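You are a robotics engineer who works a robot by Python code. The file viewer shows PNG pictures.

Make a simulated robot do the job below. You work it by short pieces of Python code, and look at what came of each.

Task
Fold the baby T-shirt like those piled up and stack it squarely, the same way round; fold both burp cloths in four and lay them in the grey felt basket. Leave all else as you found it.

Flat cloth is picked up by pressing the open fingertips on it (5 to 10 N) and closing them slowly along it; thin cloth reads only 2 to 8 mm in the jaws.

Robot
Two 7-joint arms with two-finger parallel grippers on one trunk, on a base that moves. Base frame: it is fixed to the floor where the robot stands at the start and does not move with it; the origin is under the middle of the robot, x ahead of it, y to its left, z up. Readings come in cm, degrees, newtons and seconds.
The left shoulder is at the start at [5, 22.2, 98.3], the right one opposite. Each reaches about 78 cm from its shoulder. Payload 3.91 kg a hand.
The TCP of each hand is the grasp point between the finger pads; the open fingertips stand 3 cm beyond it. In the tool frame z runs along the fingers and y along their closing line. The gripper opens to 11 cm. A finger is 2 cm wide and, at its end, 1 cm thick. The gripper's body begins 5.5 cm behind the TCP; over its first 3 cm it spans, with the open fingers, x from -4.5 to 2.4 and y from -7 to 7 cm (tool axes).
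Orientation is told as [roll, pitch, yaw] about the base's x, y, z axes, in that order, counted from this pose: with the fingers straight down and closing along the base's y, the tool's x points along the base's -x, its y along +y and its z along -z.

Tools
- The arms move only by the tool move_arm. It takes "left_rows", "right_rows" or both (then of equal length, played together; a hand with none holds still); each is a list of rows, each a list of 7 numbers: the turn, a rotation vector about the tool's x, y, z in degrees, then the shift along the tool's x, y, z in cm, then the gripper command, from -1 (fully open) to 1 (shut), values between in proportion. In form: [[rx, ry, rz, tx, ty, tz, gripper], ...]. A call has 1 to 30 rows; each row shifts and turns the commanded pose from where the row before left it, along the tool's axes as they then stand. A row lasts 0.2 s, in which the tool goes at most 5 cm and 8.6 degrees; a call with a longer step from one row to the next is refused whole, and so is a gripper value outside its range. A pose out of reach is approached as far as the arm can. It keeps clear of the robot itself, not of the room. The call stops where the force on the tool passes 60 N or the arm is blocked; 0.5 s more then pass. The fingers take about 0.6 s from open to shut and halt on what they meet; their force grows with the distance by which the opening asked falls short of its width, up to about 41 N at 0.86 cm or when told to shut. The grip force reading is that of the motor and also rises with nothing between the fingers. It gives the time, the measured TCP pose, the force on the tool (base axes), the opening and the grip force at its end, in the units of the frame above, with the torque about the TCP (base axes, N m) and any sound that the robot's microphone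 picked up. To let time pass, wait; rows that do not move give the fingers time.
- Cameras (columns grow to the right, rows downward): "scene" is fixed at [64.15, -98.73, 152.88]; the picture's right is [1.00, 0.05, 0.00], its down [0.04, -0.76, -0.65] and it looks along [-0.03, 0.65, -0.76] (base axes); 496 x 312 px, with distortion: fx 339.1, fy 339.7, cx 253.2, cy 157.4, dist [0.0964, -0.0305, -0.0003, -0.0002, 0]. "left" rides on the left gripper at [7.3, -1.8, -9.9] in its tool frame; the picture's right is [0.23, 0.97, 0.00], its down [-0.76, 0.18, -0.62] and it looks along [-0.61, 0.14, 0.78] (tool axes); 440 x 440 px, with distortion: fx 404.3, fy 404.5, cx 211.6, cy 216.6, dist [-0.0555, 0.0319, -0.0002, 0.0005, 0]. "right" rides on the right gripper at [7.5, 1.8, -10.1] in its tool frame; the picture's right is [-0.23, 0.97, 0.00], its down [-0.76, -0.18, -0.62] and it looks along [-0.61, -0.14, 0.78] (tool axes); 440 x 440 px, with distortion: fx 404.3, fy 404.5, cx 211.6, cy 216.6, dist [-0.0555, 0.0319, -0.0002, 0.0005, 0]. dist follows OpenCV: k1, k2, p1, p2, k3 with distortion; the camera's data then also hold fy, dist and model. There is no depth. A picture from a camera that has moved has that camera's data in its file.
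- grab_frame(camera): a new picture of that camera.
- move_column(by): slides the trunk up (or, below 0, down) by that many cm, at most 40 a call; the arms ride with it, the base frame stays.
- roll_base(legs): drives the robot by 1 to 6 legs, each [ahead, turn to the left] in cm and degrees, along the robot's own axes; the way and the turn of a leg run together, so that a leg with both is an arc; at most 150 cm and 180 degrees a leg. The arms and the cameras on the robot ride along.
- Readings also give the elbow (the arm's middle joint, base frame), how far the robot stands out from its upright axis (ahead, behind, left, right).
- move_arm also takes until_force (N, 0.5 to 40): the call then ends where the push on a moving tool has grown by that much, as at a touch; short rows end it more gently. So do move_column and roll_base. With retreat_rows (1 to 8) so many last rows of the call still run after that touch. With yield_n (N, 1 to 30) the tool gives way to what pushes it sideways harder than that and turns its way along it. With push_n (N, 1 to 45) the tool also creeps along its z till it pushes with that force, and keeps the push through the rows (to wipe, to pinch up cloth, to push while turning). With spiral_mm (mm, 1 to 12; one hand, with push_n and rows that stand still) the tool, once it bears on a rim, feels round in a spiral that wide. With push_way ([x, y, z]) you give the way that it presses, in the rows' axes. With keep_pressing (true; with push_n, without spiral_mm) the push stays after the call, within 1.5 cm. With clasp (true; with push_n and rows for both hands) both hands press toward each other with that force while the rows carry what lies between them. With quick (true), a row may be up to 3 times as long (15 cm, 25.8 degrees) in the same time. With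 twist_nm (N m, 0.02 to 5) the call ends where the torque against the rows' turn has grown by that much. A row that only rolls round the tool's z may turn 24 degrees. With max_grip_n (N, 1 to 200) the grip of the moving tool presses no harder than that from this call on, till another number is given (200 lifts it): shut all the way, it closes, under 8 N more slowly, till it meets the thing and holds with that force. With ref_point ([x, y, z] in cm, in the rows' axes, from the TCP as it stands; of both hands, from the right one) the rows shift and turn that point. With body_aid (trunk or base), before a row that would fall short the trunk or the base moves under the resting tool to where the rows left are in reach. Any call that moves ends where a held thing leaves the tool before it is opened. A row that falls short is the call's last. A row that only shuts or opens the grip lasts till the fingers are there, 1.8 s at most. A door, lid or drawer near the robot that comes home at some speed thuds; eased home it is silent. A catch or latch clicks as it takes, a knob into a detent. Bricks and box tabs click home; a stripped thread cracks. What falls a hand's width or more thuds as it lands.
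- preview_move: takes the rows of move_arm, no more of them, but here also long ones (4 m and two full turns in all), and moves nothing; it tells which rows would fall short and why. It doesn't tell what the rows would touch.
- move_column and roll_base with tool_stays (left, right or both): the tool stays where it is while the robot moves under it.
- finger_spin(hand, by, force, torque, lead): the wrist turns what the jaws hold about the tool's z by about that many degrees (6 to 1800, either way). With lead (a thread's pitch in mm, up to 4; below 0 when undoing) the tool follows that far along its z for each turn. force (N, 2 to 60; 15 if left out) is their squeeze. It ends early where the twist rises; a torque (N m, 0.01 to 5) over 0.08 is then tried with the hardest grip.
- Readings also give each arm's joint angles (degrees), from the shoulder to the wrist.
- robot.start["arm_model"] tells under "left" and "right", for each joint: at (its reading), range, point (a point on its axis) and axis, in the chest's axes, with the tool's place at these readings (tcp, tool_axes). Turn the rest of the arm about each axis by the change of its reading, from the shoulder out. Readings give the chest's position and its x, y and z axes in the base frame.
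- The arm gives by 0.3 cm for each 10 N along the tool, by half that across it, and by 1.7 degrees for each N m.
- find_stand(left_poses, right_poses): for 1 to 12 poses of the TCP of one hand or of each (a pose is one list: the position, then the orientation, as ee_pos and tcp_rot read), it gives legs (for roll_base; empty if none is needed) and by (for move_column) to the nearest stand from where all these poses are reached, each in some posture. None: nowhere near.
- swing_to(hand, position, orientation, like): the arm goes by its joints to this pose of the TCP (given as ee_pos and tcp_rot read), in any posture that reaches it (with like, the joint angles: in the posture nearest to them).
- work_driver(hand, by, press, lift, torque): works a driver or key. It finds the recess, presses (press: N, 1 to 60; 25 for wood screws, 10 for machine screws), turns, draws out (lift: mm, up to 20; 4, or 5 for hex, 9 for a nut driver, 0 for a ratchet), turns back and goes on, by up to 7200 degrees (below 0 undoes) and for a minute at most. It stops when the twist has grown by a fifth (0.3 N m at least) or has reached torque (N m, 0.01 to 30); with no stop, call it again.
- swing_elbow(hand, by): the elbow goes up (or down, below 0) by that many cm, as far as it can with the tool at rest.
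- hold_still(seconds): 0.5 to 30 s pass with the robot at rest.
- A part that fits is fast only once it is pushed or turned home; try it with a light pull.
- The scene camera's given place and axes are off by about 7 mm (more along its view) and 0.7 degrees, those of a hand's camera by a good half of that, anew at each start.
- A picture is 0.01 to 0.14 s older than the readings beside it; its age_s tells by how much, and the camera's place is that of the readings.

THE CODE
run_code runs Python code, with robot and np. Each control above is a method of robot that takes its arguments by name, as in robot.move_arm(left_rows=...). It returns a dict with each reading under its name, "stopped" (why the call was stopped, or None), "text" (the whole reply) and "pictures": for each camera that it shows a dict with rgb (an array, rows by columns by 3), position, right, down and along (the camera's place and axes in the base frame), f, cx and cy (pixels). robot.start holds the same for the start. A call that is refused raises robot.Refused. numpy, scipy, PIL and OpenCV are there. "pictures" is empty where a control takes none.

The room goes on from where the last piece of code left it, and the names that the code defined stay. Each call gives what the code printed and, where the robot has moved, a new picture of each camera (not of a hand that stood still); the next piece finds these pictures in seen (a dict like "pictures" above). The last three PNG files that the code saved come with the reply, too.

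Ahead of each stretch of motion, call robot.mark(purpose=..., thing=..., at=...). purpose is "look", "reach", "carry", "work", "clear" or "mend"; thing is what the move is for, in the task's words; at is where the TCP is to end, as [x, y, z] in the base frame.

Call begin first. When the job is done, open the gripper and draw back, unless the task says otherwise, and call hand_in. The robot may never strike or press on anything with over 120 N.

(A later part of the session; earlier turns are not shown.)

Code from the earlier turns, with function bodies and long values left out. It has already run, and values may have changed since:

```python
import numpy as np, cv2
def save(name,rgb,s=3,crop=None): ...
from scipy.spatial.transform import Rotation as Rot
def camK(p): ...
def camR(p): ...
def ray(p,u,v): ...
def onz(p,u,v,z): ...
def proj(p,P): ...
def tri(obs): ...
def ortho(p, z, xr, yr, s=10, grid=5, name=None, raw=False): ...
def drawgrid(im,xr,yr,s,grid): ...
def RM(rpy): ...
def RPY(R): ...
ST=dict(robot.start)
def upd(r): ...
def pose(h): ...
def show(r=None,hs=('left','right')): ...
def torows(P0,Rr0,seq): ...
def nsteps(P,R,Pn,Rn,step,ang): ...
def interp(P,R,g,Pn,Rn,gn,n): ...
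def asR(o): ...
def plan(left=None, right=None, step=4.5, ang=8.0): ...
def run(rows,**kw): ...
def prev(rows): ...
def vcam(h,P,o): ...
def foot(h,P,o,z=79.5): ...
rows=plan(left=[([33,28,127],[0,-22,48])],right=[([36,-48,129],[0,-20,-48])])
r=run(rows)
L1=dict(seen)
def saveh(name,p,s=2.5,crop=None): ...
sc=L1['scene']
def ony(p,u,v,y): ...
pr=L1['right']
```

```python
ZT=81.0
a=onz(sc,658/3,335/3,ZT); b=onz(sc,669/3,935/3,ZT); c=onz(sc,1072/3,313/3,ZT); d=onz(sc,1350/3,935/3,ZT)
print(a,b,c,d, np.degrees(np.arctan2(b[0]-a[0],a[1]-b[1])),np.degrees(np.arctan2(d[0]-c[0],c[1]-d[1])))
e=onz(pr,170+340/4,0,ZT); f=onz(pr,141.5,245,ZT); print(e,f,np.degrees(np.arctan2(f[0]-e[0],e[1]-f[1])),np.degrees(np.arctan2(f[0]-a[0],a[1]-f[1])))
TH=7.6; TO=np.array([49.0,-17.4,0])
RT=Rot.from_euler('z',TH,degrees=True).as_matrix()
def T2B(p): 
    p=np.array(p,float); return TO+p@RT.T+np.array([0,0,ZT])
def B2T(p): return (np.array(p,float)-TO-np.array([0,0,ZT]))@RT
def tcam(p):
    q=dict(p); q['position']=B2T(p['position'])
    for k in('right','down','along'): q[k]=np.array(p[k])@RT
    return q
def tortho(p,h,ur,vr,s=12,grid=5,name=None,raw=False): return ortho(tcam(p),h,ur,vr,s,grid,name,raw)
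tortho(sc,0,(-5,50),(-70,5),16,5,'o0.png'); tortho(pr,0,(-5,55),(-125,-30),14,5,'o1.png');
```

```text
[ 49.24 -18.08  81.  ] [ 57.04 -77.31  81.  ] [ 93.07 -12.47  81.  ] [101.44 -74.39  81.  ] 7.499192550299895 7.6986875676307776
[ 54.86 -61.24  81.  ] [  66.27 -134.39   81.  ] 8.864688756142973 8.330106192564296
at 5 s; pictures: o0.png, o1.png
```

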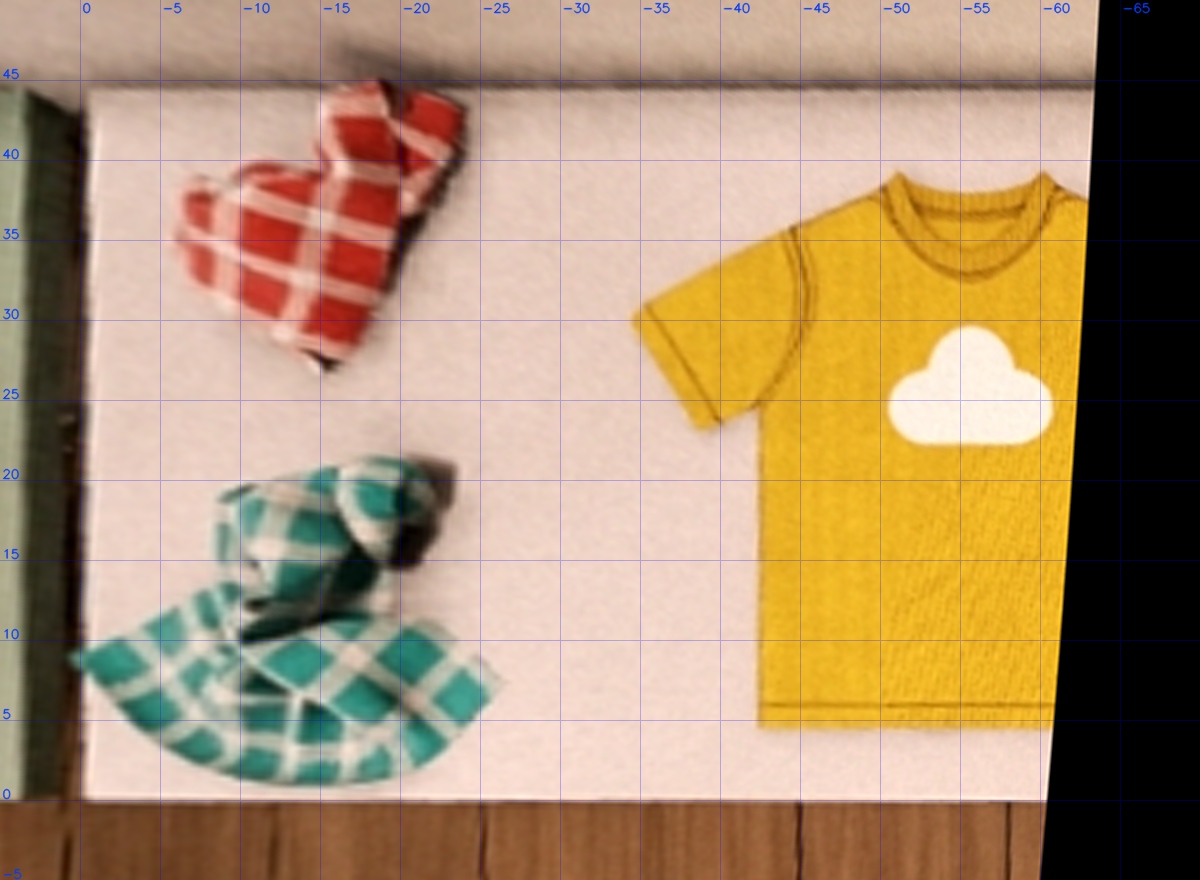

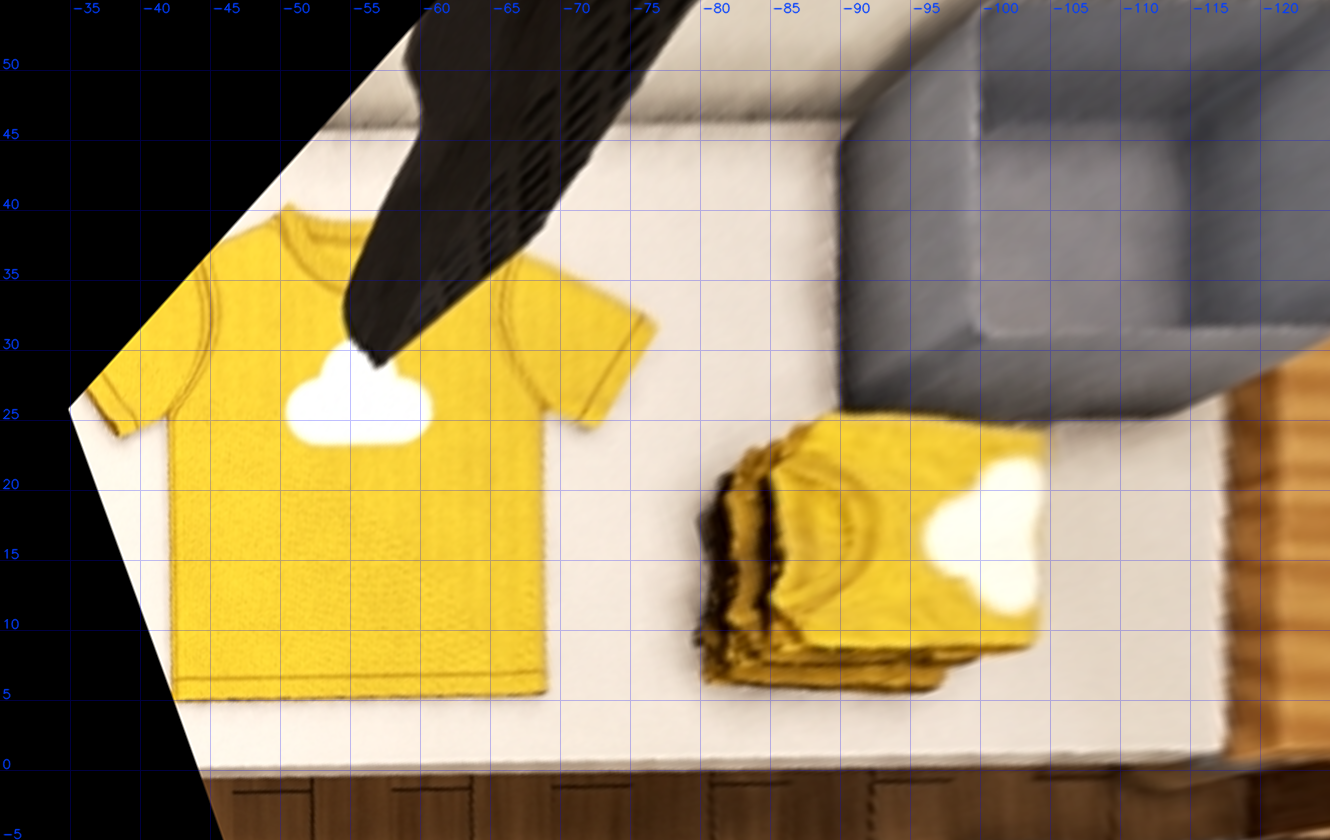

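```python
from scipy.optimize import least_squares
AM=robot.start['arm_model']
def fk(h,q,full=False):
    m=AM[h]; R=np.eye(3); t=np.zeros(3); pts=[]; axs=[]
    for i in range(7):
        a=np.array(m['axis'][i]); a=a/np.linalg.norm(a); p=np.array(m['point'][i])
        pts.append(R@p+t); axs.append(R@a)
        th=np.radians(q[i]-m['at'][i]); K=np.array([[0,-a[2],a[1]],[a[2],0,-a[0]],[-a[1],a[0],0]])
        Ri=np.eye(3)+np.sin(th)*K+(1-np.cos(th))*K@K
        t=R@(p-Ri@p)+t; R=R@Ri
    P=R@np.array(m['tcp'])+t; Rt=R@np.array(m['tool_axes']).T
    return (P,Rt,np.array(pts),np.array(axs)) if full else (P,Rt)
for h in('left','right'):
    P,R=fk(h,ST[h+'_joint angles']); print(P+ST['chest position'],RPY(R),ST[h+'_ee_pos'])
def ik(h,P,R,q0,w=0.02):
    lo,hi=np.array(AM[h]['range']).T
    def f(q):
        p,r=fk(h,q); m=np.maximum(0,np.maximum(lo+12-q,q-hi+12))
        return np.r_[p-P,Rot.from_matrix(r.T@R).as_rotvec(degrees=True)*0.5,(q-q0)*0.002,m*w]
    s=least_squares(f,np.clip(q0,lo+.1,hi-.1),bounds=(lo,hi),max_nfev=60); return s.x,np.linalg.norm(s.fun[:6])
def ikall(h,P,o,n=10,seed=0):
    R=asR(o); lo,hi=np.array(AM[h]['range']).T; rng=np.random.default_rng(seed); out=[]
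    for i in range(n):
        q,e=ik(h,np.array(P,float),R,rng.uniform(lo,hi)*0.8)
        if e<0.3: out.append(q)
    return out
for h,s in(('left',1),('right',-1)):
  for yaw in(-90,0,90):
    for P in([55,16*s,84-113],[30,16*s,84-113]):
        o=ikall(h,P,[0,0,yaw],6); print(h,yaw,P,[ (q.round(0).astype(int).tolist(),fk(h,q,1)[2][3].round(0).tolist()) for q in o[:3]])
```

```text
[ 32.97  28.05 127.08] [  0.02 -22.02  47.77] [33.01, 28.02, 127.09]
[ 35.93 -47.98 129.16] [  0.03 -19.83 -48.21] [35.95, -48.0, 129.12]
left -90 [55, 16, -29] [([102, 16, -136, 66, -58, 58, 125], [34.0, 29.0, 4.0]), ([58, 18, -49, 66, -131, 101, 122], [30.0, 30.0, -14.0]), ([55, 15, -41, 66, -138, 104, 119], [30.0, 29.0, -16.0])]
left -90 [30, 16, -29] [([42, 46, -61, 132, -120, 103, 163], [20.0, 43.0, -16.0]), ([39, 45, -58, 132, -121, 105, 162], [20.0, 42.0, -17.0]), ([37, 45, -56, 132, -122, 106, 161], [19.0, 42.0, -17.0])]
left 0 [55, 16, -29] [([99, 18, -131, 66, 117, -61, 37], [34.0, 30.0, 3.0]), ([47, -16, 12, 66, -21, -110, -4], [27.0, 15.0, -18.0])]
left 0 [30, 16, -29] [([-65, 147, 38, 132, 81, -49, 92], [29.0, 37.0, 9.0])]
left 90 [55, 16, -29] [([54, 14, -39, 66, 40, -105, 118], [30.0, 28.0, -16.0]), ([47, -16, 13, 66, -22, -110, 85], [27.0, 14.0, -18.0]), ([47, -17, 14, 66, -23, -110, 85], [27.0, 14.0, -18.0])]
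left 90 [30, 16, -29] [([39, 45, -58, 132, 59, -105, 162], [20.0, 42.0, -17.0])]
right -90 [55, -16, -29] [([54, 14, -39, 66, 40, -105, 118], [30.0, -28.0, -16.0]), ([47, -16, 13, 66, -22, -110, 85], [27.0, -14.0, -18.0]), ([47, -17, 14, 66, -23, -110, 85], [27.0, -14.0, -18.0])]
right -90 [30, -16, -29] [([39, 45, -58, 132, 59, -105, 162], [20.0, -42.0, -17.0])]
right 0 [55, -16, -29] [([99, 18, -131, 66, 117, -61, 37], [34.0, -30.0, 3.0]), ([47, -16, 12, 66, -21, -110, -4], [27.0, -15.0, -18.0])]
right 0 [30, -16, -29] [([-65, 147, 38, 132, 81, -49, 92], [29.0, -37.0, 9.0])]
right 90 [55, -16, -29] [([102, 16, -136, 66, -58, 58, 125], [34.0, -29.0, 4.0]), ([58, 18, -49, 66, -131, 101, 122], [30.0, -30.0, -14.0]), ([55, 15, -41, 66, -138, 104, 119], [30.0, -29.0, -16.0])]
right 90 [30, -16, -29] [([42, 46, -61, 132, -120, 103, 163], [20.0, -43.0, -16.0]), ([39, 45, -58, 132, -121, 105, 162], [20.0, -42.0, -17.0]), ([37, 45, -56, 132, -122, 106, 161], [19.0, -42.0, -17.0])]
at 5 s; pictures: none, as the robot has not moved
```

```python
def base(): return np.array(ST['robot x, y, heading'],float)
def simlegs(b,legs):
    x,y,h=b; out=[]
    for s,t in legs:
        a=np.radians(h); d=np.radians(t)
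        if abs(d)<1e-6: x+=s*np.cos(a); y+=s*np.sin(a)
        else: x+=s/d*(np.sin(a+d)-np.sin(a)); y+=s/d*(-np.cos(a+d)+np.cos(a))
        h+=t; out.append((x,y,h))
    return np.array(out)
tgt=T2B([-23,-52,0]); b=base()
def mk(x): return [[14,-x[0]],[x[1],0],[18,x[0]+7.8-b[2]]]
s=least_squares(lambda x:simlegs(b,mk(x))[-1,:2]-tgt[:2],[70,50]); legs=[[float(round(a,1)),float(round(c,1))] for a,c in mk(s.x)]
print(legs,simlegs(b,legs),[B2T([p[0],p[1],0])[:2] for p in simlegs(b,legs)])
def g_of(op): return float(1-2*op/11.)
rows=plan(left=[([41,7,116],[0,-5,0])],right=[([33,-21,116],[0,0,-80])])
prev(rows)
robot.mark(purpose='reach',thing='baby T-shirt',at=[41,7,116])
r=run(rows); show(r); print(r['stands out'])
```

```text
[[14.0, -79.8], [55.0, 0.0], [18.0, 87.2]] [[  9.78  -8.38 -79.4 ]
 [ 19.9  -62.44 -79.4 ]
 [ 33.13 -71.99   7.8 ]] [array([-37.68,  14.13]), array([-34.8, -40.8]), array([-22.95, -52.01])]
7 rows: every row is in reach
t 6.7 stopped: None base [-0.18, -0.18, 0.4] chest [-0.02, 0.01, 113.28]
  left [41.09, 7.0, 115.94] [0.1, -4.8, 0.4] F [-0.6, 0.0, -0.7] open 11.0 gf 0.0 q [132.0, 23.6, -103.3, 92.2, -56.2, 91.9, -114.5] elb [26.1, 32.3, 131.7]
  right [32.94, -20.98, 115.95] [0.1, -0.1, -80.0] F [0.0, -4.0, 1.4] open 11.0 gf 0.1 q [-16.4, 136.7, 44.9, 113.8, -41.9, 87.7, -51.7] elb [12.7, -41.6, 134.6]
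[45.0, 29.0, 39.0, 49.0]
at 7 s; pictures: scene, right, left
```

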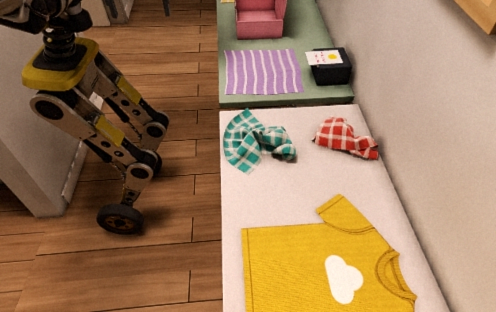

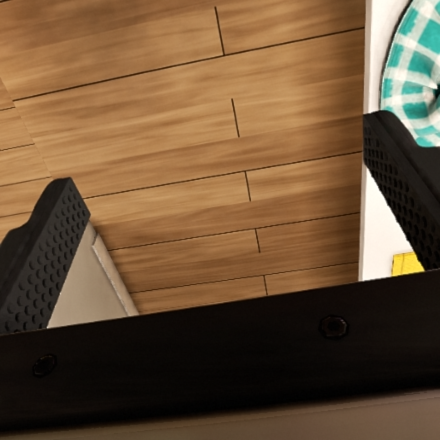

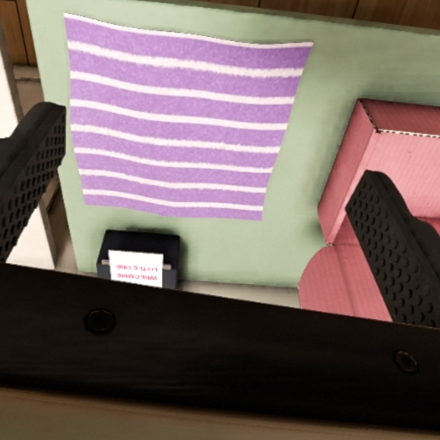

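```python
L2=dict(seen)
for uv in[(90,224),(135,315)]: print(B2T(onz(L2['right'],*uv,0)))
print(B2T(onz(sc,61,216,0)))
# sweep of the elbows along the legs
b=base(); fine=[]
for s_,t_ in legs: fine+=[[s_/10,t_/10]]*10
tr=simlegs(b,fine)
for nm,p in[('relb',(13,-50)),('back',(-29,0)),('backR',(-27,-15)),('lhand',(45,10))]:
    q=np.array([B2T([x+p[0]*np.cos(np.radians(h))-p[1]*np.sin(np.radians(h)),y+p[0]*np.sin(np.radians(h))+p[1]*np.cos(np.radians(h)),0]) for x,y,h in tr])
    i=q[:,0].argmin(); j=q[:,0].argmax(); print(nm,q[i,:2],q[j,:2])
```

```text
[-82.68 -87.22 -81.  ]
[ -82.57 -147.13  -81.  ]
[-85.17  18.08 -81.  ]
relb [-86.94  -1.47] [  -9.79 -101.96]
back [-73.09  30.9 ] [-36.33 -11.84]
backR [-75.08  15.9 ] [-49.91 -67.1 ]
lhand [-25.35 -30.29] [ 22.   -41.85]
at 7 s; pictures: none, as the robot has not moved
```

```python
robot.mark(purpose='reach',thing='baby T-shirt',at=[73,-59,116])
r=upd(robot.roll_base(legs=legs)); show(r); print(r['text'][-300:]); print(B2T([*base()[:2],0]))
```

```text
t 17.0 stopped: None base [34.09, -71.91, 8.4] chest [33.67, -72.2, 113.28]
  left [73.29, -59.32, 115.97] [0.1, -4.9, 8.8] F [-1.9, 0.1, -1.6] open 11.0 gf 0.0 q [132.0, 23.7, -103.1, 92.4, -56.4, 91.9, -114.3] elb [54.9, -36.3, 131.7]
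  right [69.38, -88.23, 115.91] [0.1, -0.1, -71.6] F [1.5, -2.7, -0.5] open 11.0 gf 0.1 q [-16.4, 136.7, 44.8, 113.7, -41.9, 87.7, -51.9] elb [52.3, -111.5, 134.6]
, 87.7, -51.9]
right_elbow: [52.3, -111.5, 134.6]
trunk travel left (down, up): [-37.5, 10.8]
robot x, y, heading: [34.09, -71.91, 8.4]
stands out: [45.0, 29.0, 39.0, 49.0]
chest position: [33.67, -72.2, 113.28]
chest axes: [[0.9894, 0.145, 0.0002], [-0.145, 0.9894, 0.0004], [-0.0002, -0.0004, 1.0]]
[-21.99 -52.06 -81.  ]
at 17 s; pictures: scene, right, left
```

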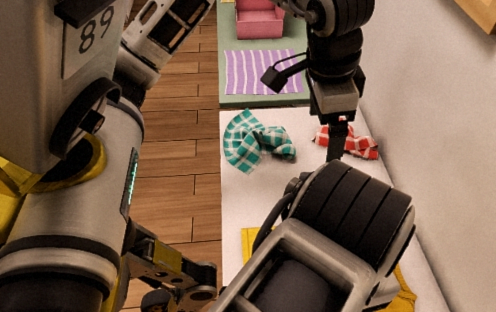

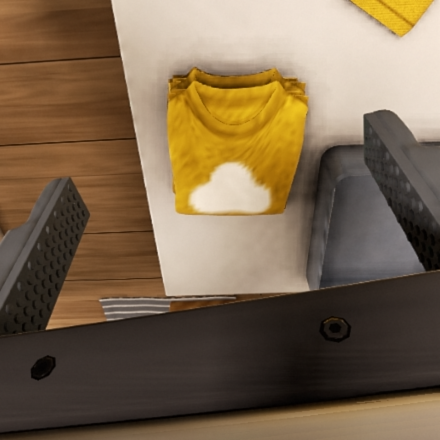

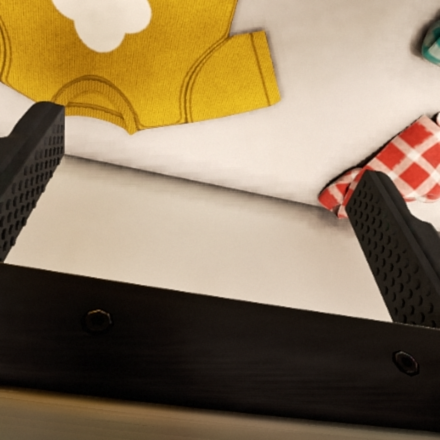

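```python
L3=dict(seen)
save('a.png',L3['right']['rgb'],6,(150,50,330,230))
save('b.png',L1['right']['rgb'],10,(170,150,280,240))
tortho(L3['left'],0,(15,50),(-70,-20),24,5,'c.png');
```

```text
at 17 s; pictures: a.png, b.png, c.png
```

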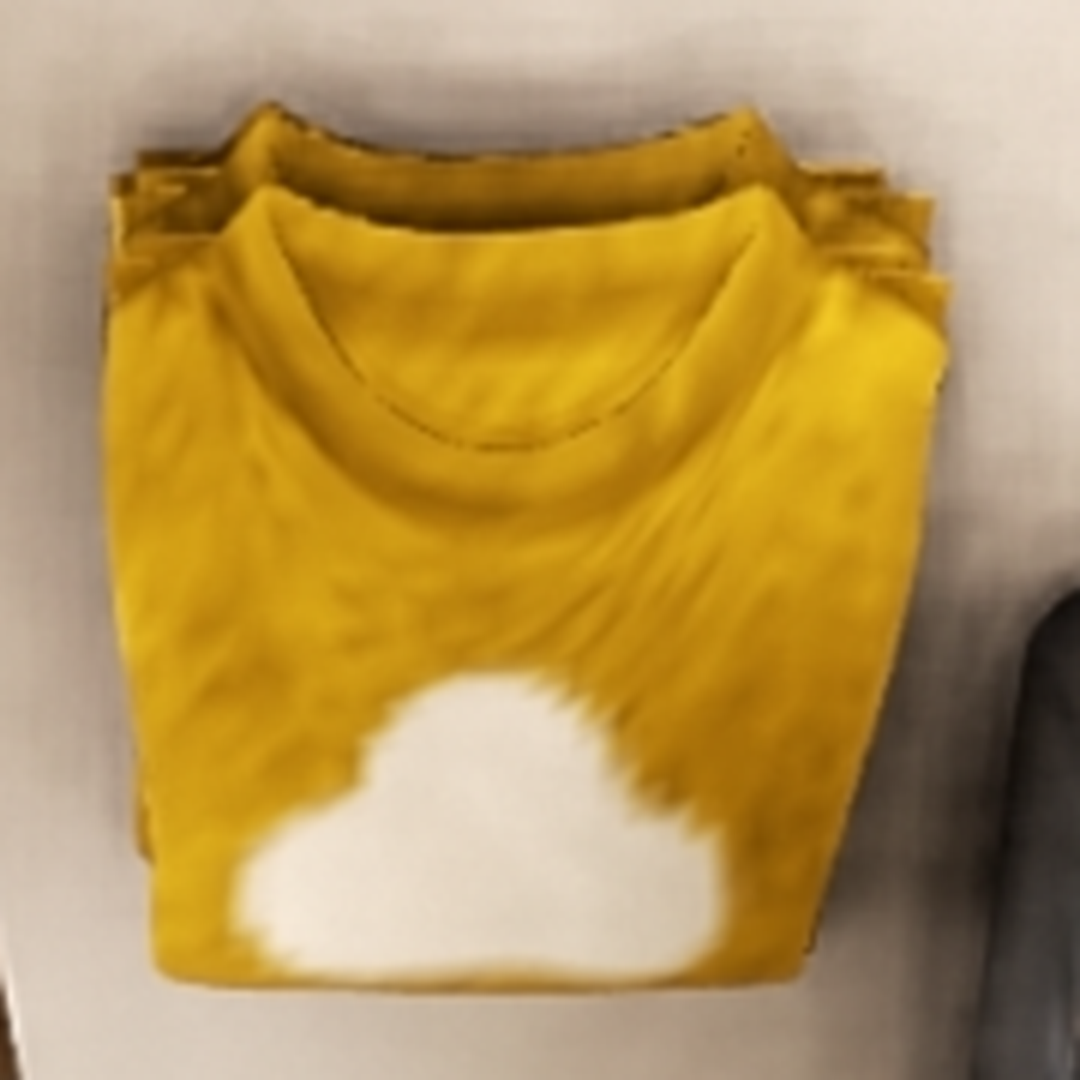

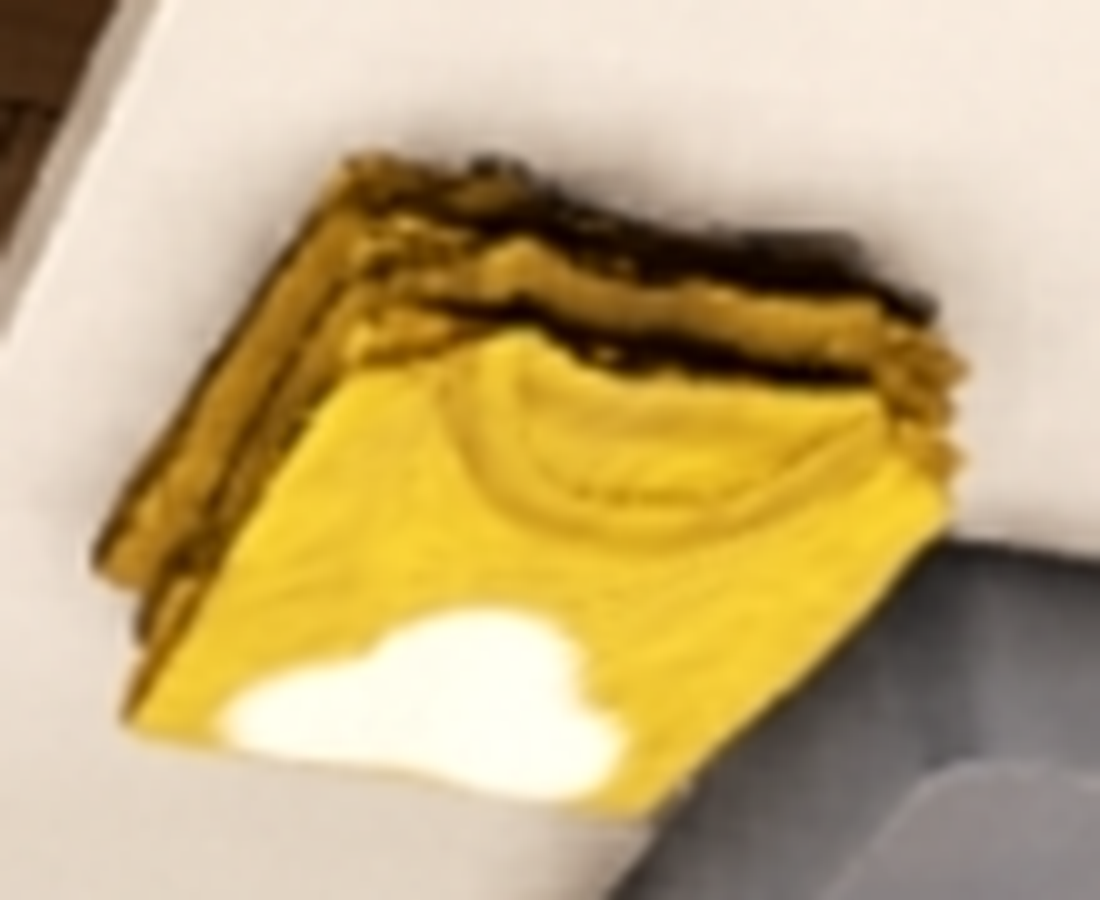

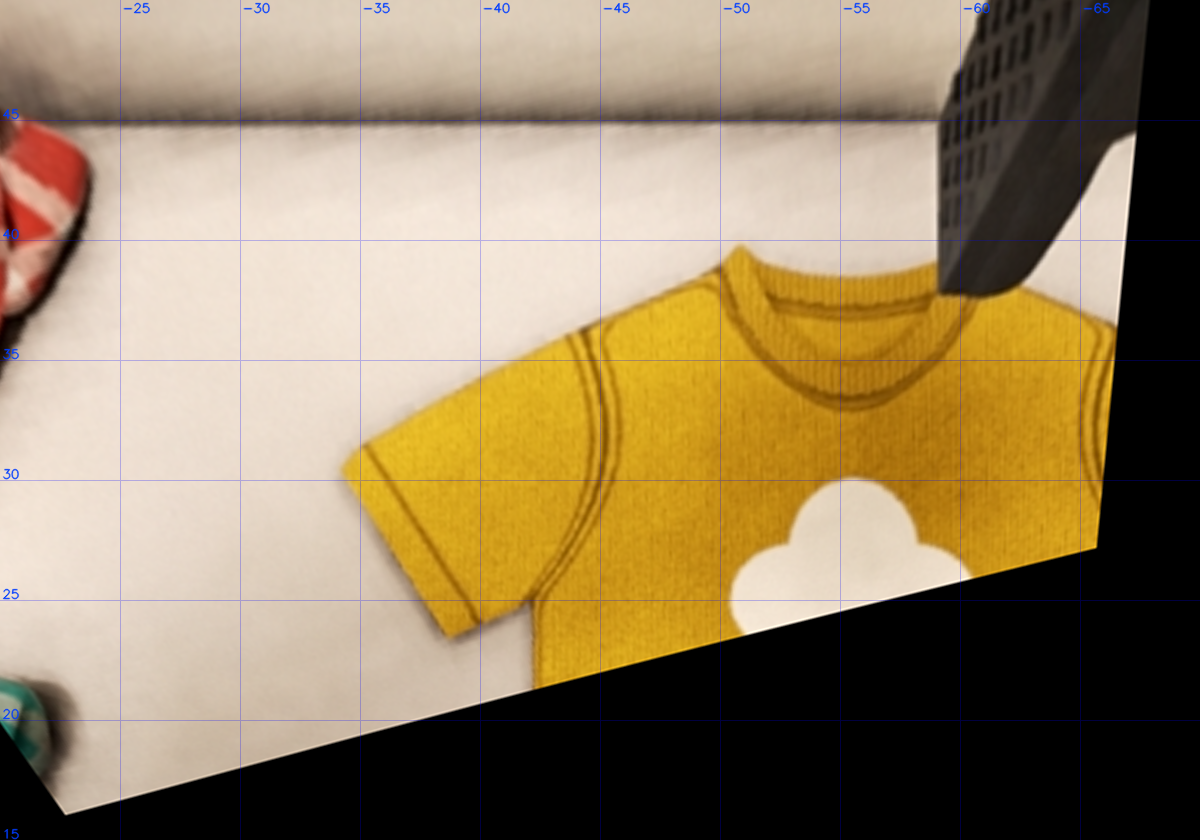

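```python
pa,pb=L3['right'],L1['right']
A=lambda x,y:(pa,150+x/6-.5,50+y/6-.5); Bq=lambda x,y:(pb,170+x/10-.5,150+y/10-.5)
for nm,a_,b_ in[('collar near',(265,185),(520,330)),('collar far',(760,185),(880,395)),('shoulder near',(108,320),(345,380)),('shoulder far',(945,345),(952,515)),('fold near',(158,975),(128,725)),('fold far',(800,975),(645,815)),('cloud top',(495,670),(495,607)),('neck',(500,520),(640,548)),('low collar near',(268,105),(525,240)),('hem near',(108,258),(352,320)),('hem far',(948,275),(962,455))]:
    X,e=tri([A(*a_),Bq(*b_)]); print(nm,B2T(X),e)
tortho(pa,0,(-5,40),(-120,-65),20,5,'a.png'); tortho(pa,4.5,(0,26),(-102,-74),36,2,'b.png');
```

```text
collar near [  9.02 -79.41   4.91] [0.28, 0.28]
collar far [ 17.46 -79.72   4.7 ] [0.46, 0.46]
shoulder near [  6.08 -81.64   5.14] [0.15, 0.15]
shoulder far [ 20.64 -82.42   5.43] [0.38, 0.38]
fold near [  5.74 -95.36   5.62] [0.29, 0.29]
fold far [ 18.89 -95.38   6.18] [0.43, 0.43]
cloud top [ 12.62 -88.98   5.03] [0.11, 0.11]
neck [ 13.23 -84.35   6.74] [0.88, 0.88]
low collar near [  9.04 -78.71   3.04] [0.26, 0.26]
hem near [  6.06 -80.96   4.07] [0.15, 0.15]
hem far [ 20.79 -81.71   4.21] [0.31, 0.31]
at 17 s; pictures: a.png, b.png
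```

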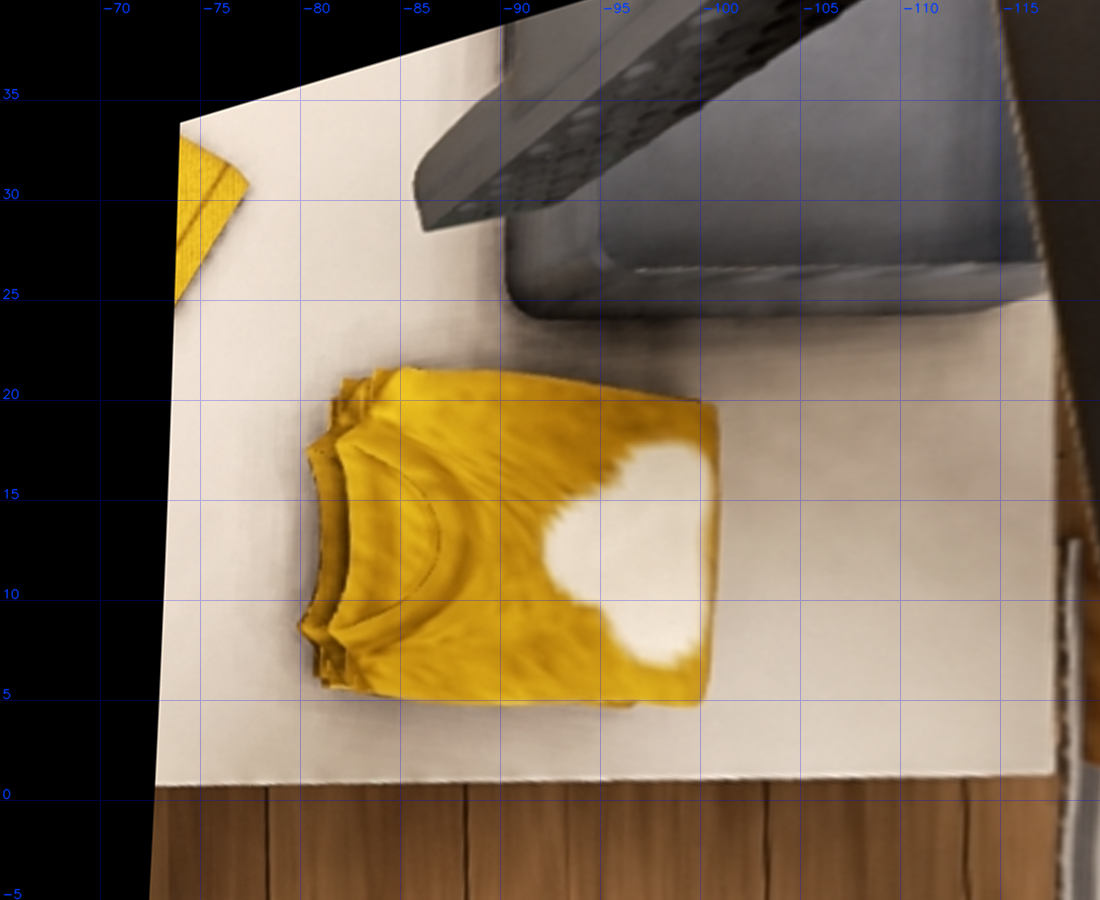

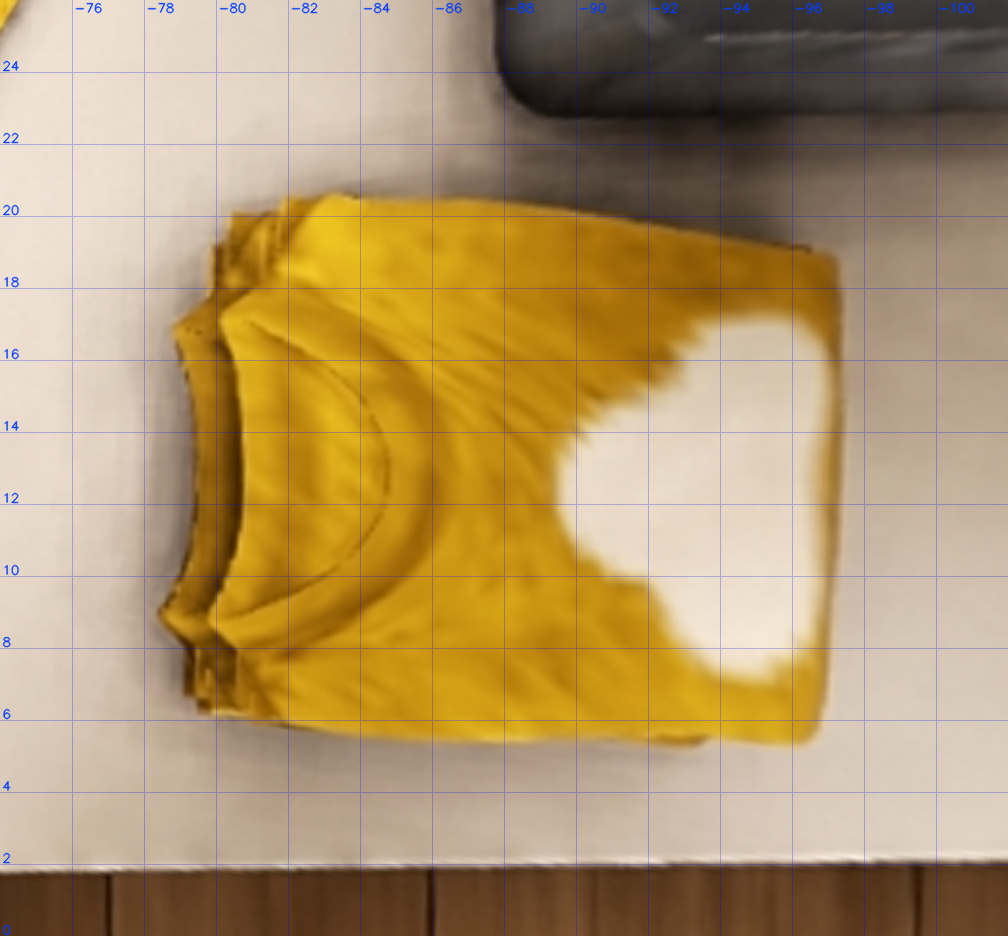

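```python
def TR(rpy): return RT@RM(rpy)
def W(p,rpy,op=None):
    R=TR(rpy) if np.array(rpy).shape==(3,) else rpy
    return (T2B(p)-3*R[:,2],R,None if op is None else (1. if op<=0 else g_of(op)))
def tip(h):
    P,R=pose(h); return B2T(P+3*R[:,2])
def trpy(h): return RPY(RT.T@pose(h)[1])
def st(r=None,hs=('left','right')):
    r=r or ST
    print('t',r.get('clock'),'stopped:',r.get('stopped'),'base',B2T([*base()[:2],0])[:2],round(base()[2]-TH,1),'chest z',ST['chest position'][2])
    for h in hs: print(' ',h,'tip',tip(h),'rpy',trpy(h).round(1),'F',ST[h+'_ft_force'],'open',ST[h+'_opening'],'gf',ST[h+'_finger_force'],'q',np.round(ST[h+'_joint angles']).astype(int).tolist(),'elb',B2T(ST[h+'_elbow']).round(0))
    if r is not ST:
        t=r.get('text','')
        for l in t.split('\n'):
            if not any(l.startswith(k) for k in('left_','right_','clock','trunk t','robot x','stands','chest')): print('  >',l)
st()
rows=plan(left=[W([35.5,-48.5,5],[0,-8,0],4.6)],right=[W([7.2,-48.5,5],[0,0,-179.9],4.6)])
r=prev(rows); print(r.keys())
```

```text
t 17.0 stopped: None base [-21.99 -52.06] 0.8 chest z 113.28
  left tip [ 18.79 -44.75  31.98] rpy [ 0.1 -4.9  1.2] F [-1.9, 0.1, -1.6] open 11.0 gf 0.0 q [132, 24, -103, 92, -56, 92, -114] elb [  3. -20.  51.]
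  right tip [ 10.84 -72.91  31.91] rpy [  0.1  -0.1 -79.2] F [1.5, -2.7, -0.5] open 11.0 gf 0.1 q [-16, 137, 45, 114, -42, 88, -52] elb [ -9. -94.  54.]
13 rows: right hand would fall short: row 7, 8, 9, 10, 11, 12, 13 (row 7: joint 1, 2 at its end (1 is at the shoulder); short by 0.5 cm and 1.0 degrees; another posture of the arm reaches the last pose; with body_aid the robot looks for a place from which the rows are in reach)
dict_keys(['stopped', 'text', 'right hand would fall short', 'pictures'])
at 17 s; pictures: scene
```

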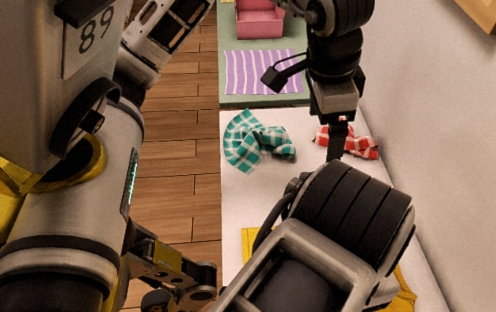

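```python
def toChest(P,R):
    C=np.array(ST['chest axes'],float).T
    return C.T@(np.array(P)-np.array(ST['chest position'])),C.T@R
def ike(h,w,q0,ez=None):
    P,R=toChest(w[0],w[1]); lo,hi=np.array(AM[h]['range']).T; q0=np.array(q0,float)
    def f(q):
        p,r,pts,_=fk(h,q,True); m=np.maximum(0,np.maximum(lo+15-q,q-hi+15))
        return np.r_[p-P,Rot.from_matrix(r.T@R).as_rotvec(degrees=True)*0.5,(q-q0)*0.002,m*0.01,0 if ez is None else (pts[3][2]-ez)*0.03]
    s=least_squares(f,np.clip(q0,lo+.1,hi-.1),bounds=(lo,hi),max_nfev=80); return s.x,np.linalg.norm(s.fun[:6])
def chk(h,ws,q0,ez=None):
    q=np.array(q0,float); out=[]
    for w in ws:
        q,e=ike(h,w,q,ez); pts=fk(h,q,True)[2]; out.append(q)
        print(h,B2T(w[0]+3*w[1][:,2]).round(0),q.round(0).astype(int).tolist(),'err %.2f'%e,'elb',pts[3].round(0),'wr',pts[5].round(0))
    return out
def orbit(c,ang,h,pl=0,pr=0,rad=14.15):
    a=np.radians(ang); d=np.array([np.cos(a),np.sin(a)])*rad
    return W([c[0]+d[0],c[1]+d[1],h],Rot.from_euler('y',pl,degrees=True).as_matrix()@np.eye(3) if 0 else RT@Rot.from_euler('y',pl,degrees=True).as_matrix()@RM([0,0,ang])),W([c[0]-d[0],c[1]-d[1],h],RT@Rot.from_euler('y',pr,degrees=True).as_matrix()@RM([0,0,ang-180]))
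ws=[orbit((21.35,-48.5),0,0,-8),orbit((20,-50),0,28,-8),orbit((18,-47),45,29),orbit((17,-44),90,29),orbit((16,-39),135,29),orbit((15,-33),180,28),orbit((15,-47),180,14),orbit((15,-61),180,0)]
ql=chk('left',[w[0] for w in ws],ST['left_joint angles'])
qr=chk('right',[w[1] for w in ws],[70,35,-80,115,-80,90,60])
```

```text
left [ 36. -48.   0.] [91, 1, -119, 51, -76, 63, -132] err 0.00 elb [35. 21. -0.] wr [ 55.   3. -11.]
left [ 34. -50.  28.] [117, -1, -107, 45, -64, 91, -137] err 0.00 elb [32. 20. 13.] wr [54.  2. 17.]
left [ 28. -37.  29.] [127, 23, -115, 71, -56, 93, -94] err 0.00 elb [28. 32. 16.] wr [51. 15. 19.]
left [ 17. -30.  29.] [145, 44, -126, 103, -53, 89, -44] err 0.00 elb [19. 42. 18.] wr [40. 22. 19.]
left [  6. -29.  29.] [156, 59, -122, 126, -50, 95, 14] err 0.00 elb [13. 47. 15.] wr [29. 23. 19.]
left [  1. -33.  28.] [156, 56, -115, 136, -43, 90, 71] err 0.00 elb [13. 46. 16.] wr [24. 19. 18.]
left [  1. -47.  14.] [135, 16, -116, 136, -63, 54, 101] err 0.00 elb [26. 29. 20.] wr [23.  5.  4.]
left [  1. -61.   0.] [99, -12, -116, 108, -90, 61, 118] err 0.00 elb [33. 14.  4.] wr [ 23.  -9. -10.]
right [  7. -48.   0.] [69, 10, -91, 110, -111, 92, 100] err 0.00 elb [ 33. -25. -11.] wr [ 30.   3. -10.]
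right [  6. -50.  28.] [111, 11, -74, 107, -64, 102, 103] err 0.00 elb [ 33. -26.  11.] wr [28.  2. 18.]
right [  8. -57.  29.] [114, 25, -77, 112, -60, 102, 49] err 0.00 elb [ 30. -33.  12.] wr [30. -5. 19.]
right [ 17. -58.  29.] [115, 25, -86, 96, -65, 102, -15] err 0.00 elb [ 30. -33.  12.] wr [39. -6. 19.]
right [ 26. -49.  29.] [115, 0, -93, 57, -68, 101, -76] err 0.00 elb [ 32. -20.  12.] wr [48.  3. 19.]
right [ 29. -33.  28.] [111, -23, -90, 30, -73, 96, -124] err 6.02 elb [30. -9. 10.] wr [47. 13. 16.]
right [ 29. -47.  14.] [99, -4, -98, 54, -78, 88, -122] err 0.00 elb [ 34. -18.   4.] wr [52.  5.  4.]
right [ 29. -61.   0.] [88, 20, -107, 74, -87, 72, -125] err 0.00 elb [ 34. -30.  -2.] wr [ 51.  -9. -10.]
at 17 s; pictures: none, as the robot has not moved
```

```python
def swingsim(h,q1,n=10):
    q0=np.array(ST[h+'_joint angles'],float); C=np.array(ST['chest axes'],float).T; c=np.array(ST['chest position'])
    for t in np.linspace(0,1,n+1):
        P,R,pts,_=fk(h,q0+(np.array(q1)-q0)*t,True); P=C@P+c; R=C@R
        print('  %.1f'%t,B2T(P+3*R[:,2]).round(0),RPY(RT.T@R).round(0),'elb',B2T(C@pts[3]+c).round(0))
wR=W([7.2,-48.5,9],[0,0,180],4.6)
qR,e=ike('right',wR,[80,15,-91,110,-100,92,100],ez=-2); print(qR.round(0),e)
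swingsim('right',qR)
```

```text
[ 86.   9. -89. 113. -94.  92. 105.] 9.108553876498193e-05
  0.0 [ 11. -73.  32.] [  0.  -0. -79.] elb [ -9. -94.  54.]
  0.1 [ 12. -80.  31.] [   2.    7. -106.] elb [-13. -99.  49.]
  0.2 [ 12. -84.  29.] [  -4.   14. -130.] elb [ -16. -102.   44.]
  0.3 [ 12. -85.  24.] [ -16.   16. -150.] elb [ -16. -104.   37.]
  0.4 [ 13. -83.  20.] [ -27.   12. -164.] elb [ -14. -104.   31.]
  0.5 [ 14. -78.  16.] [ -35.    4. -172.] elb [ -10. -103.   26.]
  0.6 [ 14. -70.  14.] [ -36.   -5. -174.] elb [  -5. -100.   22.]
  0.7 [ 14. -62.  13.] [ -33.  -11. -174.] elb [  1. -95.  21.]
  0.8 [ 11. -56.  12.] [ -24.  -13. -175.] elb [  7. -90.  23.]
  0.9 [  9. -51.  11.] [ -12.  -10. -177.] elb [ 11. -83.  26.]
  1.0 [  7. -49.   9.] [  -0.    0. -180.] elb [ 13. -77.  30.]
at 17 s; pictures: none, as the robot has not moved
```

```python
def swing(h,w,like):
    return upd(robot.swing_to(hand=h,position=[float(x) for x in w[0]],orientation=[float(x) for x in RPY(w[1])],like=[float(x) for x in like]))
robot.mark(purpose='reach',thing='baby T-shirt',at=[float(x) for x in wR[0]])
r=swing('right',wR,qR); st(r)
rows=plan(left=[W([35.5,-48.5,4],[0,-8,0],4.6)],right=[W([7.2,-48.5,4],[0,0,180],4.6)])
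p=prev(rows)
if 'every row' in p['text']:
    r=run(rows); st(r)
```

```text
Traceback (most recent call last):
  File "code19", line 5, in <module>
    r=swing('right',wR,qR); st(r)
  File "code19", line 3, in swing
    return upd(robot.swing_to(hand=h,position=[float(x) for x in w[0]],orientation=[float(x) for x in RPY(w[1])],like=[float(x) for x in like]))
               ~~~~~~~~~~~~~~^^^^^^^^^^^^^^^^^^^^^^^^^^^^^^^^^^^^^^^^^^^^^^^^^^^^^^^^^^^^^^^^^^^^^^^^^^^^^^^^^^^^^^^^^^^^^^^^^^^^^^^^^^^^^^^^^^
Refused: it found no way there; nothing moved
at 17 s; pictures: scene
```

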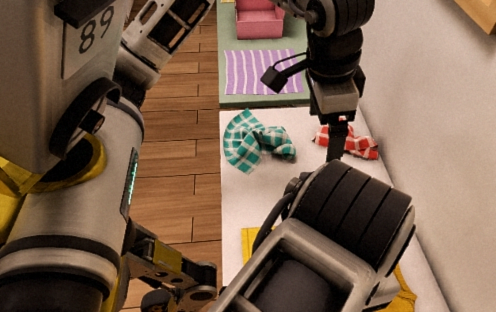

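```python
wL=W([35.5,-48.5,5],[0,-8,0],4.6)
rows=plan(left=[wL]); p=prev(rows)
robot.mark(purpose='reach',thing='baby T-shirt',at=[float(x) for x in wL[0]])
r=run(rows); st(r)
robot.mark(purpose='reach',thing='baby T-shirt',at=[float(x) for x in wR[0]])
try:
    r=swing('right',wR,qR); st(r)
except robot.Refused as e: print(e)
```

```text
8 rows: every row is in reach
t 19.2 stopped: None base [-21.98 -52.06] 0.9 chest z 113.25
  left tip [ 35.48 -48.48   4.98] rpy [ 0.2 -7.8 -0.1] F [-1.6, -1.5, 0.1] open 4.6 gf 0.0 q [96, 3, -116, 55, -75, 68, -132] elb [ 12. -30.  34.]
  right tip [ 10.85 -72.85  31.92] rpy [  0.1  -0.1 -79.2] F [0.5, -2.4, -1.0] open 11.0 gf 0.0 q [-16, 137, 45, 114, -42, 88, -52] elb [ -9. -94.  54.]
  > left joints allow a turn about the tool's z of: [40.0, -310.0]
it found no way there; nothing moved
at 19 s; pictures: scene, left
```

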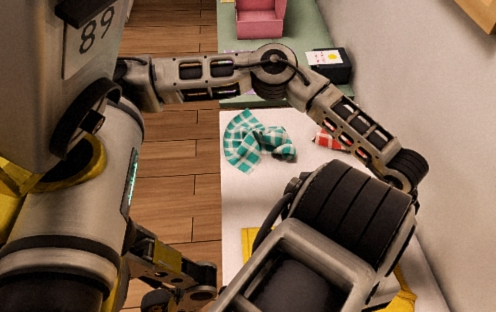

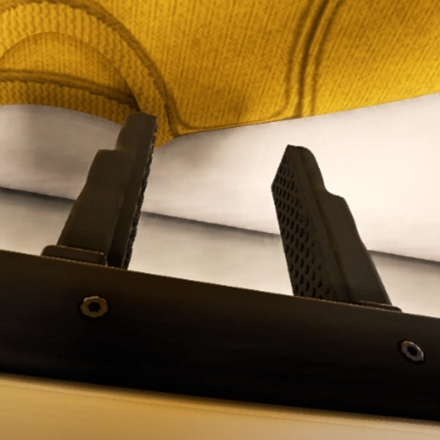

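```python
def swingdev(h,q1,n=20):
    q0=np.array(ST[h+'_joint angles'],float); Ps=np.array([fk(h,q0+(np.array(q1)-q0)*t)[0] for t in np.linspace(0,1,n+1)])
    L=np.linspace(Ps[0],Ps[-1],n+1); return np.linalg.norm(Ps-L,axis=1).max(), Ps[:,2].min()-min(Ps[0,2],Ps[-1,2])
for p_,y in[([7.2,-48.5,9],180),([7.2,-56,14],180),([7.2,-56,14],-150),([8,-60,18],-150),([8,-60,18],-130),([9,-64,22],-120)]:
    for ez in(-2,6,12):
        w=W(p_,[0,0,y]); q,e=ike('right',w,[80,15,-91,110,-100,92,80],ez=ez); print(p_,y,ez,q.round(0),round(e,2),np.round(swingdev('right',q),1))
```

```text
[7.2, -48.5, 9] 180 -2 [ 86.   9. -89. 113. -94.  92. 105.] 0.0 [21.9  0. ]
[7.2, -48.5, 9] 180 6 [ 101.    8. -102.  113.  -84.   76.  104.] 0.0 [20.3  0. ]
[7.2, -48.5, 9] 180 12 [ 113.    4. -112.  113.  -75.   64.  102.] 0.0 [18.9  0. ]
[7.2, -56, 14] 180 -2 [ 86.  23. -78. 125. -87. 101. 102.] 0.0 [18.7  0. ]
[7.2, -56, 14] 180 6 [102.  25. -93. 125. -80.  85. 100.] 0.0 [17.5  0. ]
[7.2, -56, 14] 180 12 [ 115.   23. -105.  125.  -73.   74.   97.] 0.0 [16.4  0. ]
[7.2, -56, 14] -150 -2 [ 86.  23. -78. 125. -87. 101.  72.] 0.0 [18.7  0. ]
[7.2, -56, 14] -150 6 [102.  25. -93. 125. -80.  86.  70.] 0.0 [17.5  0. ]
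[7.2, -56, 14] -150 12 [ 114.   23. -105.  125.  -74.   74.   67.] 0.0 [16.4  0. ]
[8, -60, 18] -150 -2 [ 88.  31. -70. 126. -81. 106.  67.] 0.0 [17.2  0. ]
[8, -60, 18] -150 6 [102.  33. -85. 126. -75.  93.  65.] 0.0 [16.4  0. ]
[8, -60, 18] -150 12 [116.  33. -99. 126. -69.  82.  61.] 0.0 [15.5  0. ]
[8, -60, 18] -130 -2 [ 87.  31. -70. 126. -81. 106.  47.] 0.0 [17.2  0. ]
[8, -60, 18] -130 6 [102.  33. -85. 126. -75.  93.  45.] 0.0 [16.4  0. ]
[8, -60, 18] -130 12 [116.  33. -99. 126. -69.  82.  41.] 0.0 [15.5  0. ]
[9, -64, 22] -120 -2 [ 90.  37. -64. 125. -74. 111.  32.] 0.0 [16.1 -0.4]
[9, -64, 22] -120 6 [103.  41. -78. 125. -70. 101.  28.] 0.0 [15.5  0. ]
[9, -64, 22] -120 12 [118.  42. -95. 125. -65.  90.  23.] 0.0 [15.  0.]
at 19 s; pictures: none, as the robot has not moved
```

```python
w=W([7.2,-58,16],[0,0,-155]); q,e=ike('right',w,[80,15,-91,110,-100,92,80],ez=5)
robot.mark(purpose='reach',thing='baby T-shirt',at=[float(x) for x in W([7.2,-48.5,5],[0,0,180])[0]])
try:
    r=swing('right',w,q); st(r); 
    L4={'right':robot.grab_frame(camera='right')['pictures']['right'],'left':seen['left']}
    rows=plan(right=[W([7.2,-48.5,5],[0,0,180],4.6)]); p=prev(rows)
    if 'every row' in p['text']:
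        r=run(rows); st(r)
except robot.Refused as e: print(e)
```

```text
it found no way there; nothing moved
at 19 s; pictures: scene
```

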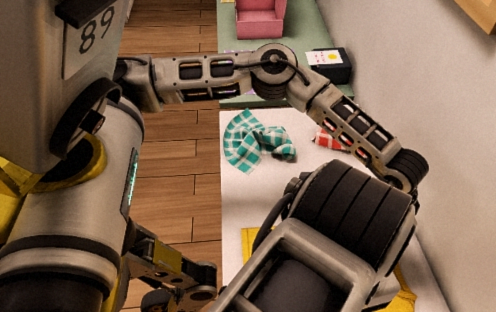

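```python
done=False
for p_,y,ez in[([10,-58,20],-150,12),([10,-62,22],-130,12),([12,-66,26],-120,14),([12,-68,28],-100,16),([11,-72,31],-85,18)]:
    w=W(p_,[0,0,y]); q,e=ike('right',w,[100,35,-91,110,-70,92,30],ez=ez); print(p_,y,q.round(0),round(e,2),np.round(swingdev('right',q),1))
    try:
        r=swing('right',w,q); st(r); done=True; break
    except robot.Refused as e: print(e)
```

```text
[10, -58, 20] -150 [116.  29. -97. 119. -67.  84.  58.] 0.0 [16.7  0. ]
it found no way there; nothing moved
[10, -62, 22] -130 [118.  37. -95. 122. -65.  88.  34.] 0.0 [15.7  0. ]
t 25.9 stopped: None base [-21.98 -52.06] 0.9 chest z 113.31
  left tip [ 35.5  -48.47   4.99] rpy [ 0.1 -7.8 -0.1] F [-0.8, 0.3, -0.6] open 4.6 gf 0.1 q [96, 3, -116, 55, -75, 68, -132] elb [ 12. -30.  35.]
  right tip [ 10.   -61.99  22.01] rpy [   0.1   -0.1 -130.1] F [3.0, -4.9, -0.2] open 11.0 gf 0.0 q [116, 37, -93, 122, -66, 90, 35] elb [  6. -90.  43.]
at 26 s; pictures: scene, right
```

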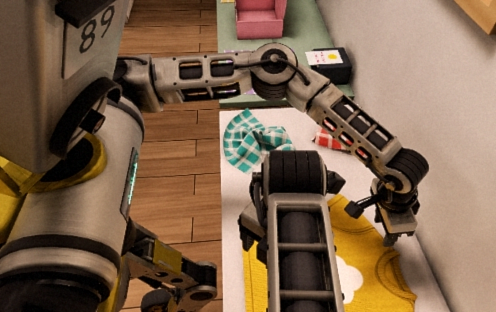

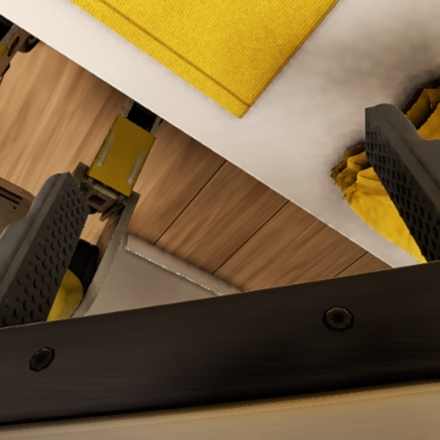

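```python
L4=dict(seen); L4['left']=robot.grab_frame(camera='left')['pictures']['left']
rows=plan(right=[W([7.2,-48.5,5],[0,0,180],4.6)]); p=prev(rows)
if 'every row' in p['text']:
    r=run(rows); st(r)
def pics(*cs): return {c:robot.grab_frame(camera=c)['pictures'][c] for c in (cs or('scene','left','right'))}
L5=pics()
tortho(L5['left'],0,(28,46),(-58,-40),40,2,'a.png'); tortho(L5['right'],0,(-4,14),(-58,-40),40,2,'b.png');
```

```text
7 rows: every row is in reach
t 27.7 stopped: None base [-21.98 -52.06] 0.9 chest z 113.25
  left tip [ 35.49 -48.49   5.  ] rpy [ 0.1 -7.8 -0.1] F [-1.7, 0.1, -0.8] open 4.6 gf 0.0 q [96, 3, -116, 55, -75, 68, -132] elb [ 12. -30.  35.]
  right tip [  7.13 -48.42   5.01] rpy [   0.     0.1 -179.7] F [2.2, -3.7, -0.1] open 4.6 gf 0.1 q [102, 5, -110, 112, -86, 68, 105] elb [ 12. -75.  38.]
  > right joints allow a turn about the tool's z of: [70.0, -270.0]
at 28 s; pictures: scene, right, a.png, b.png
```

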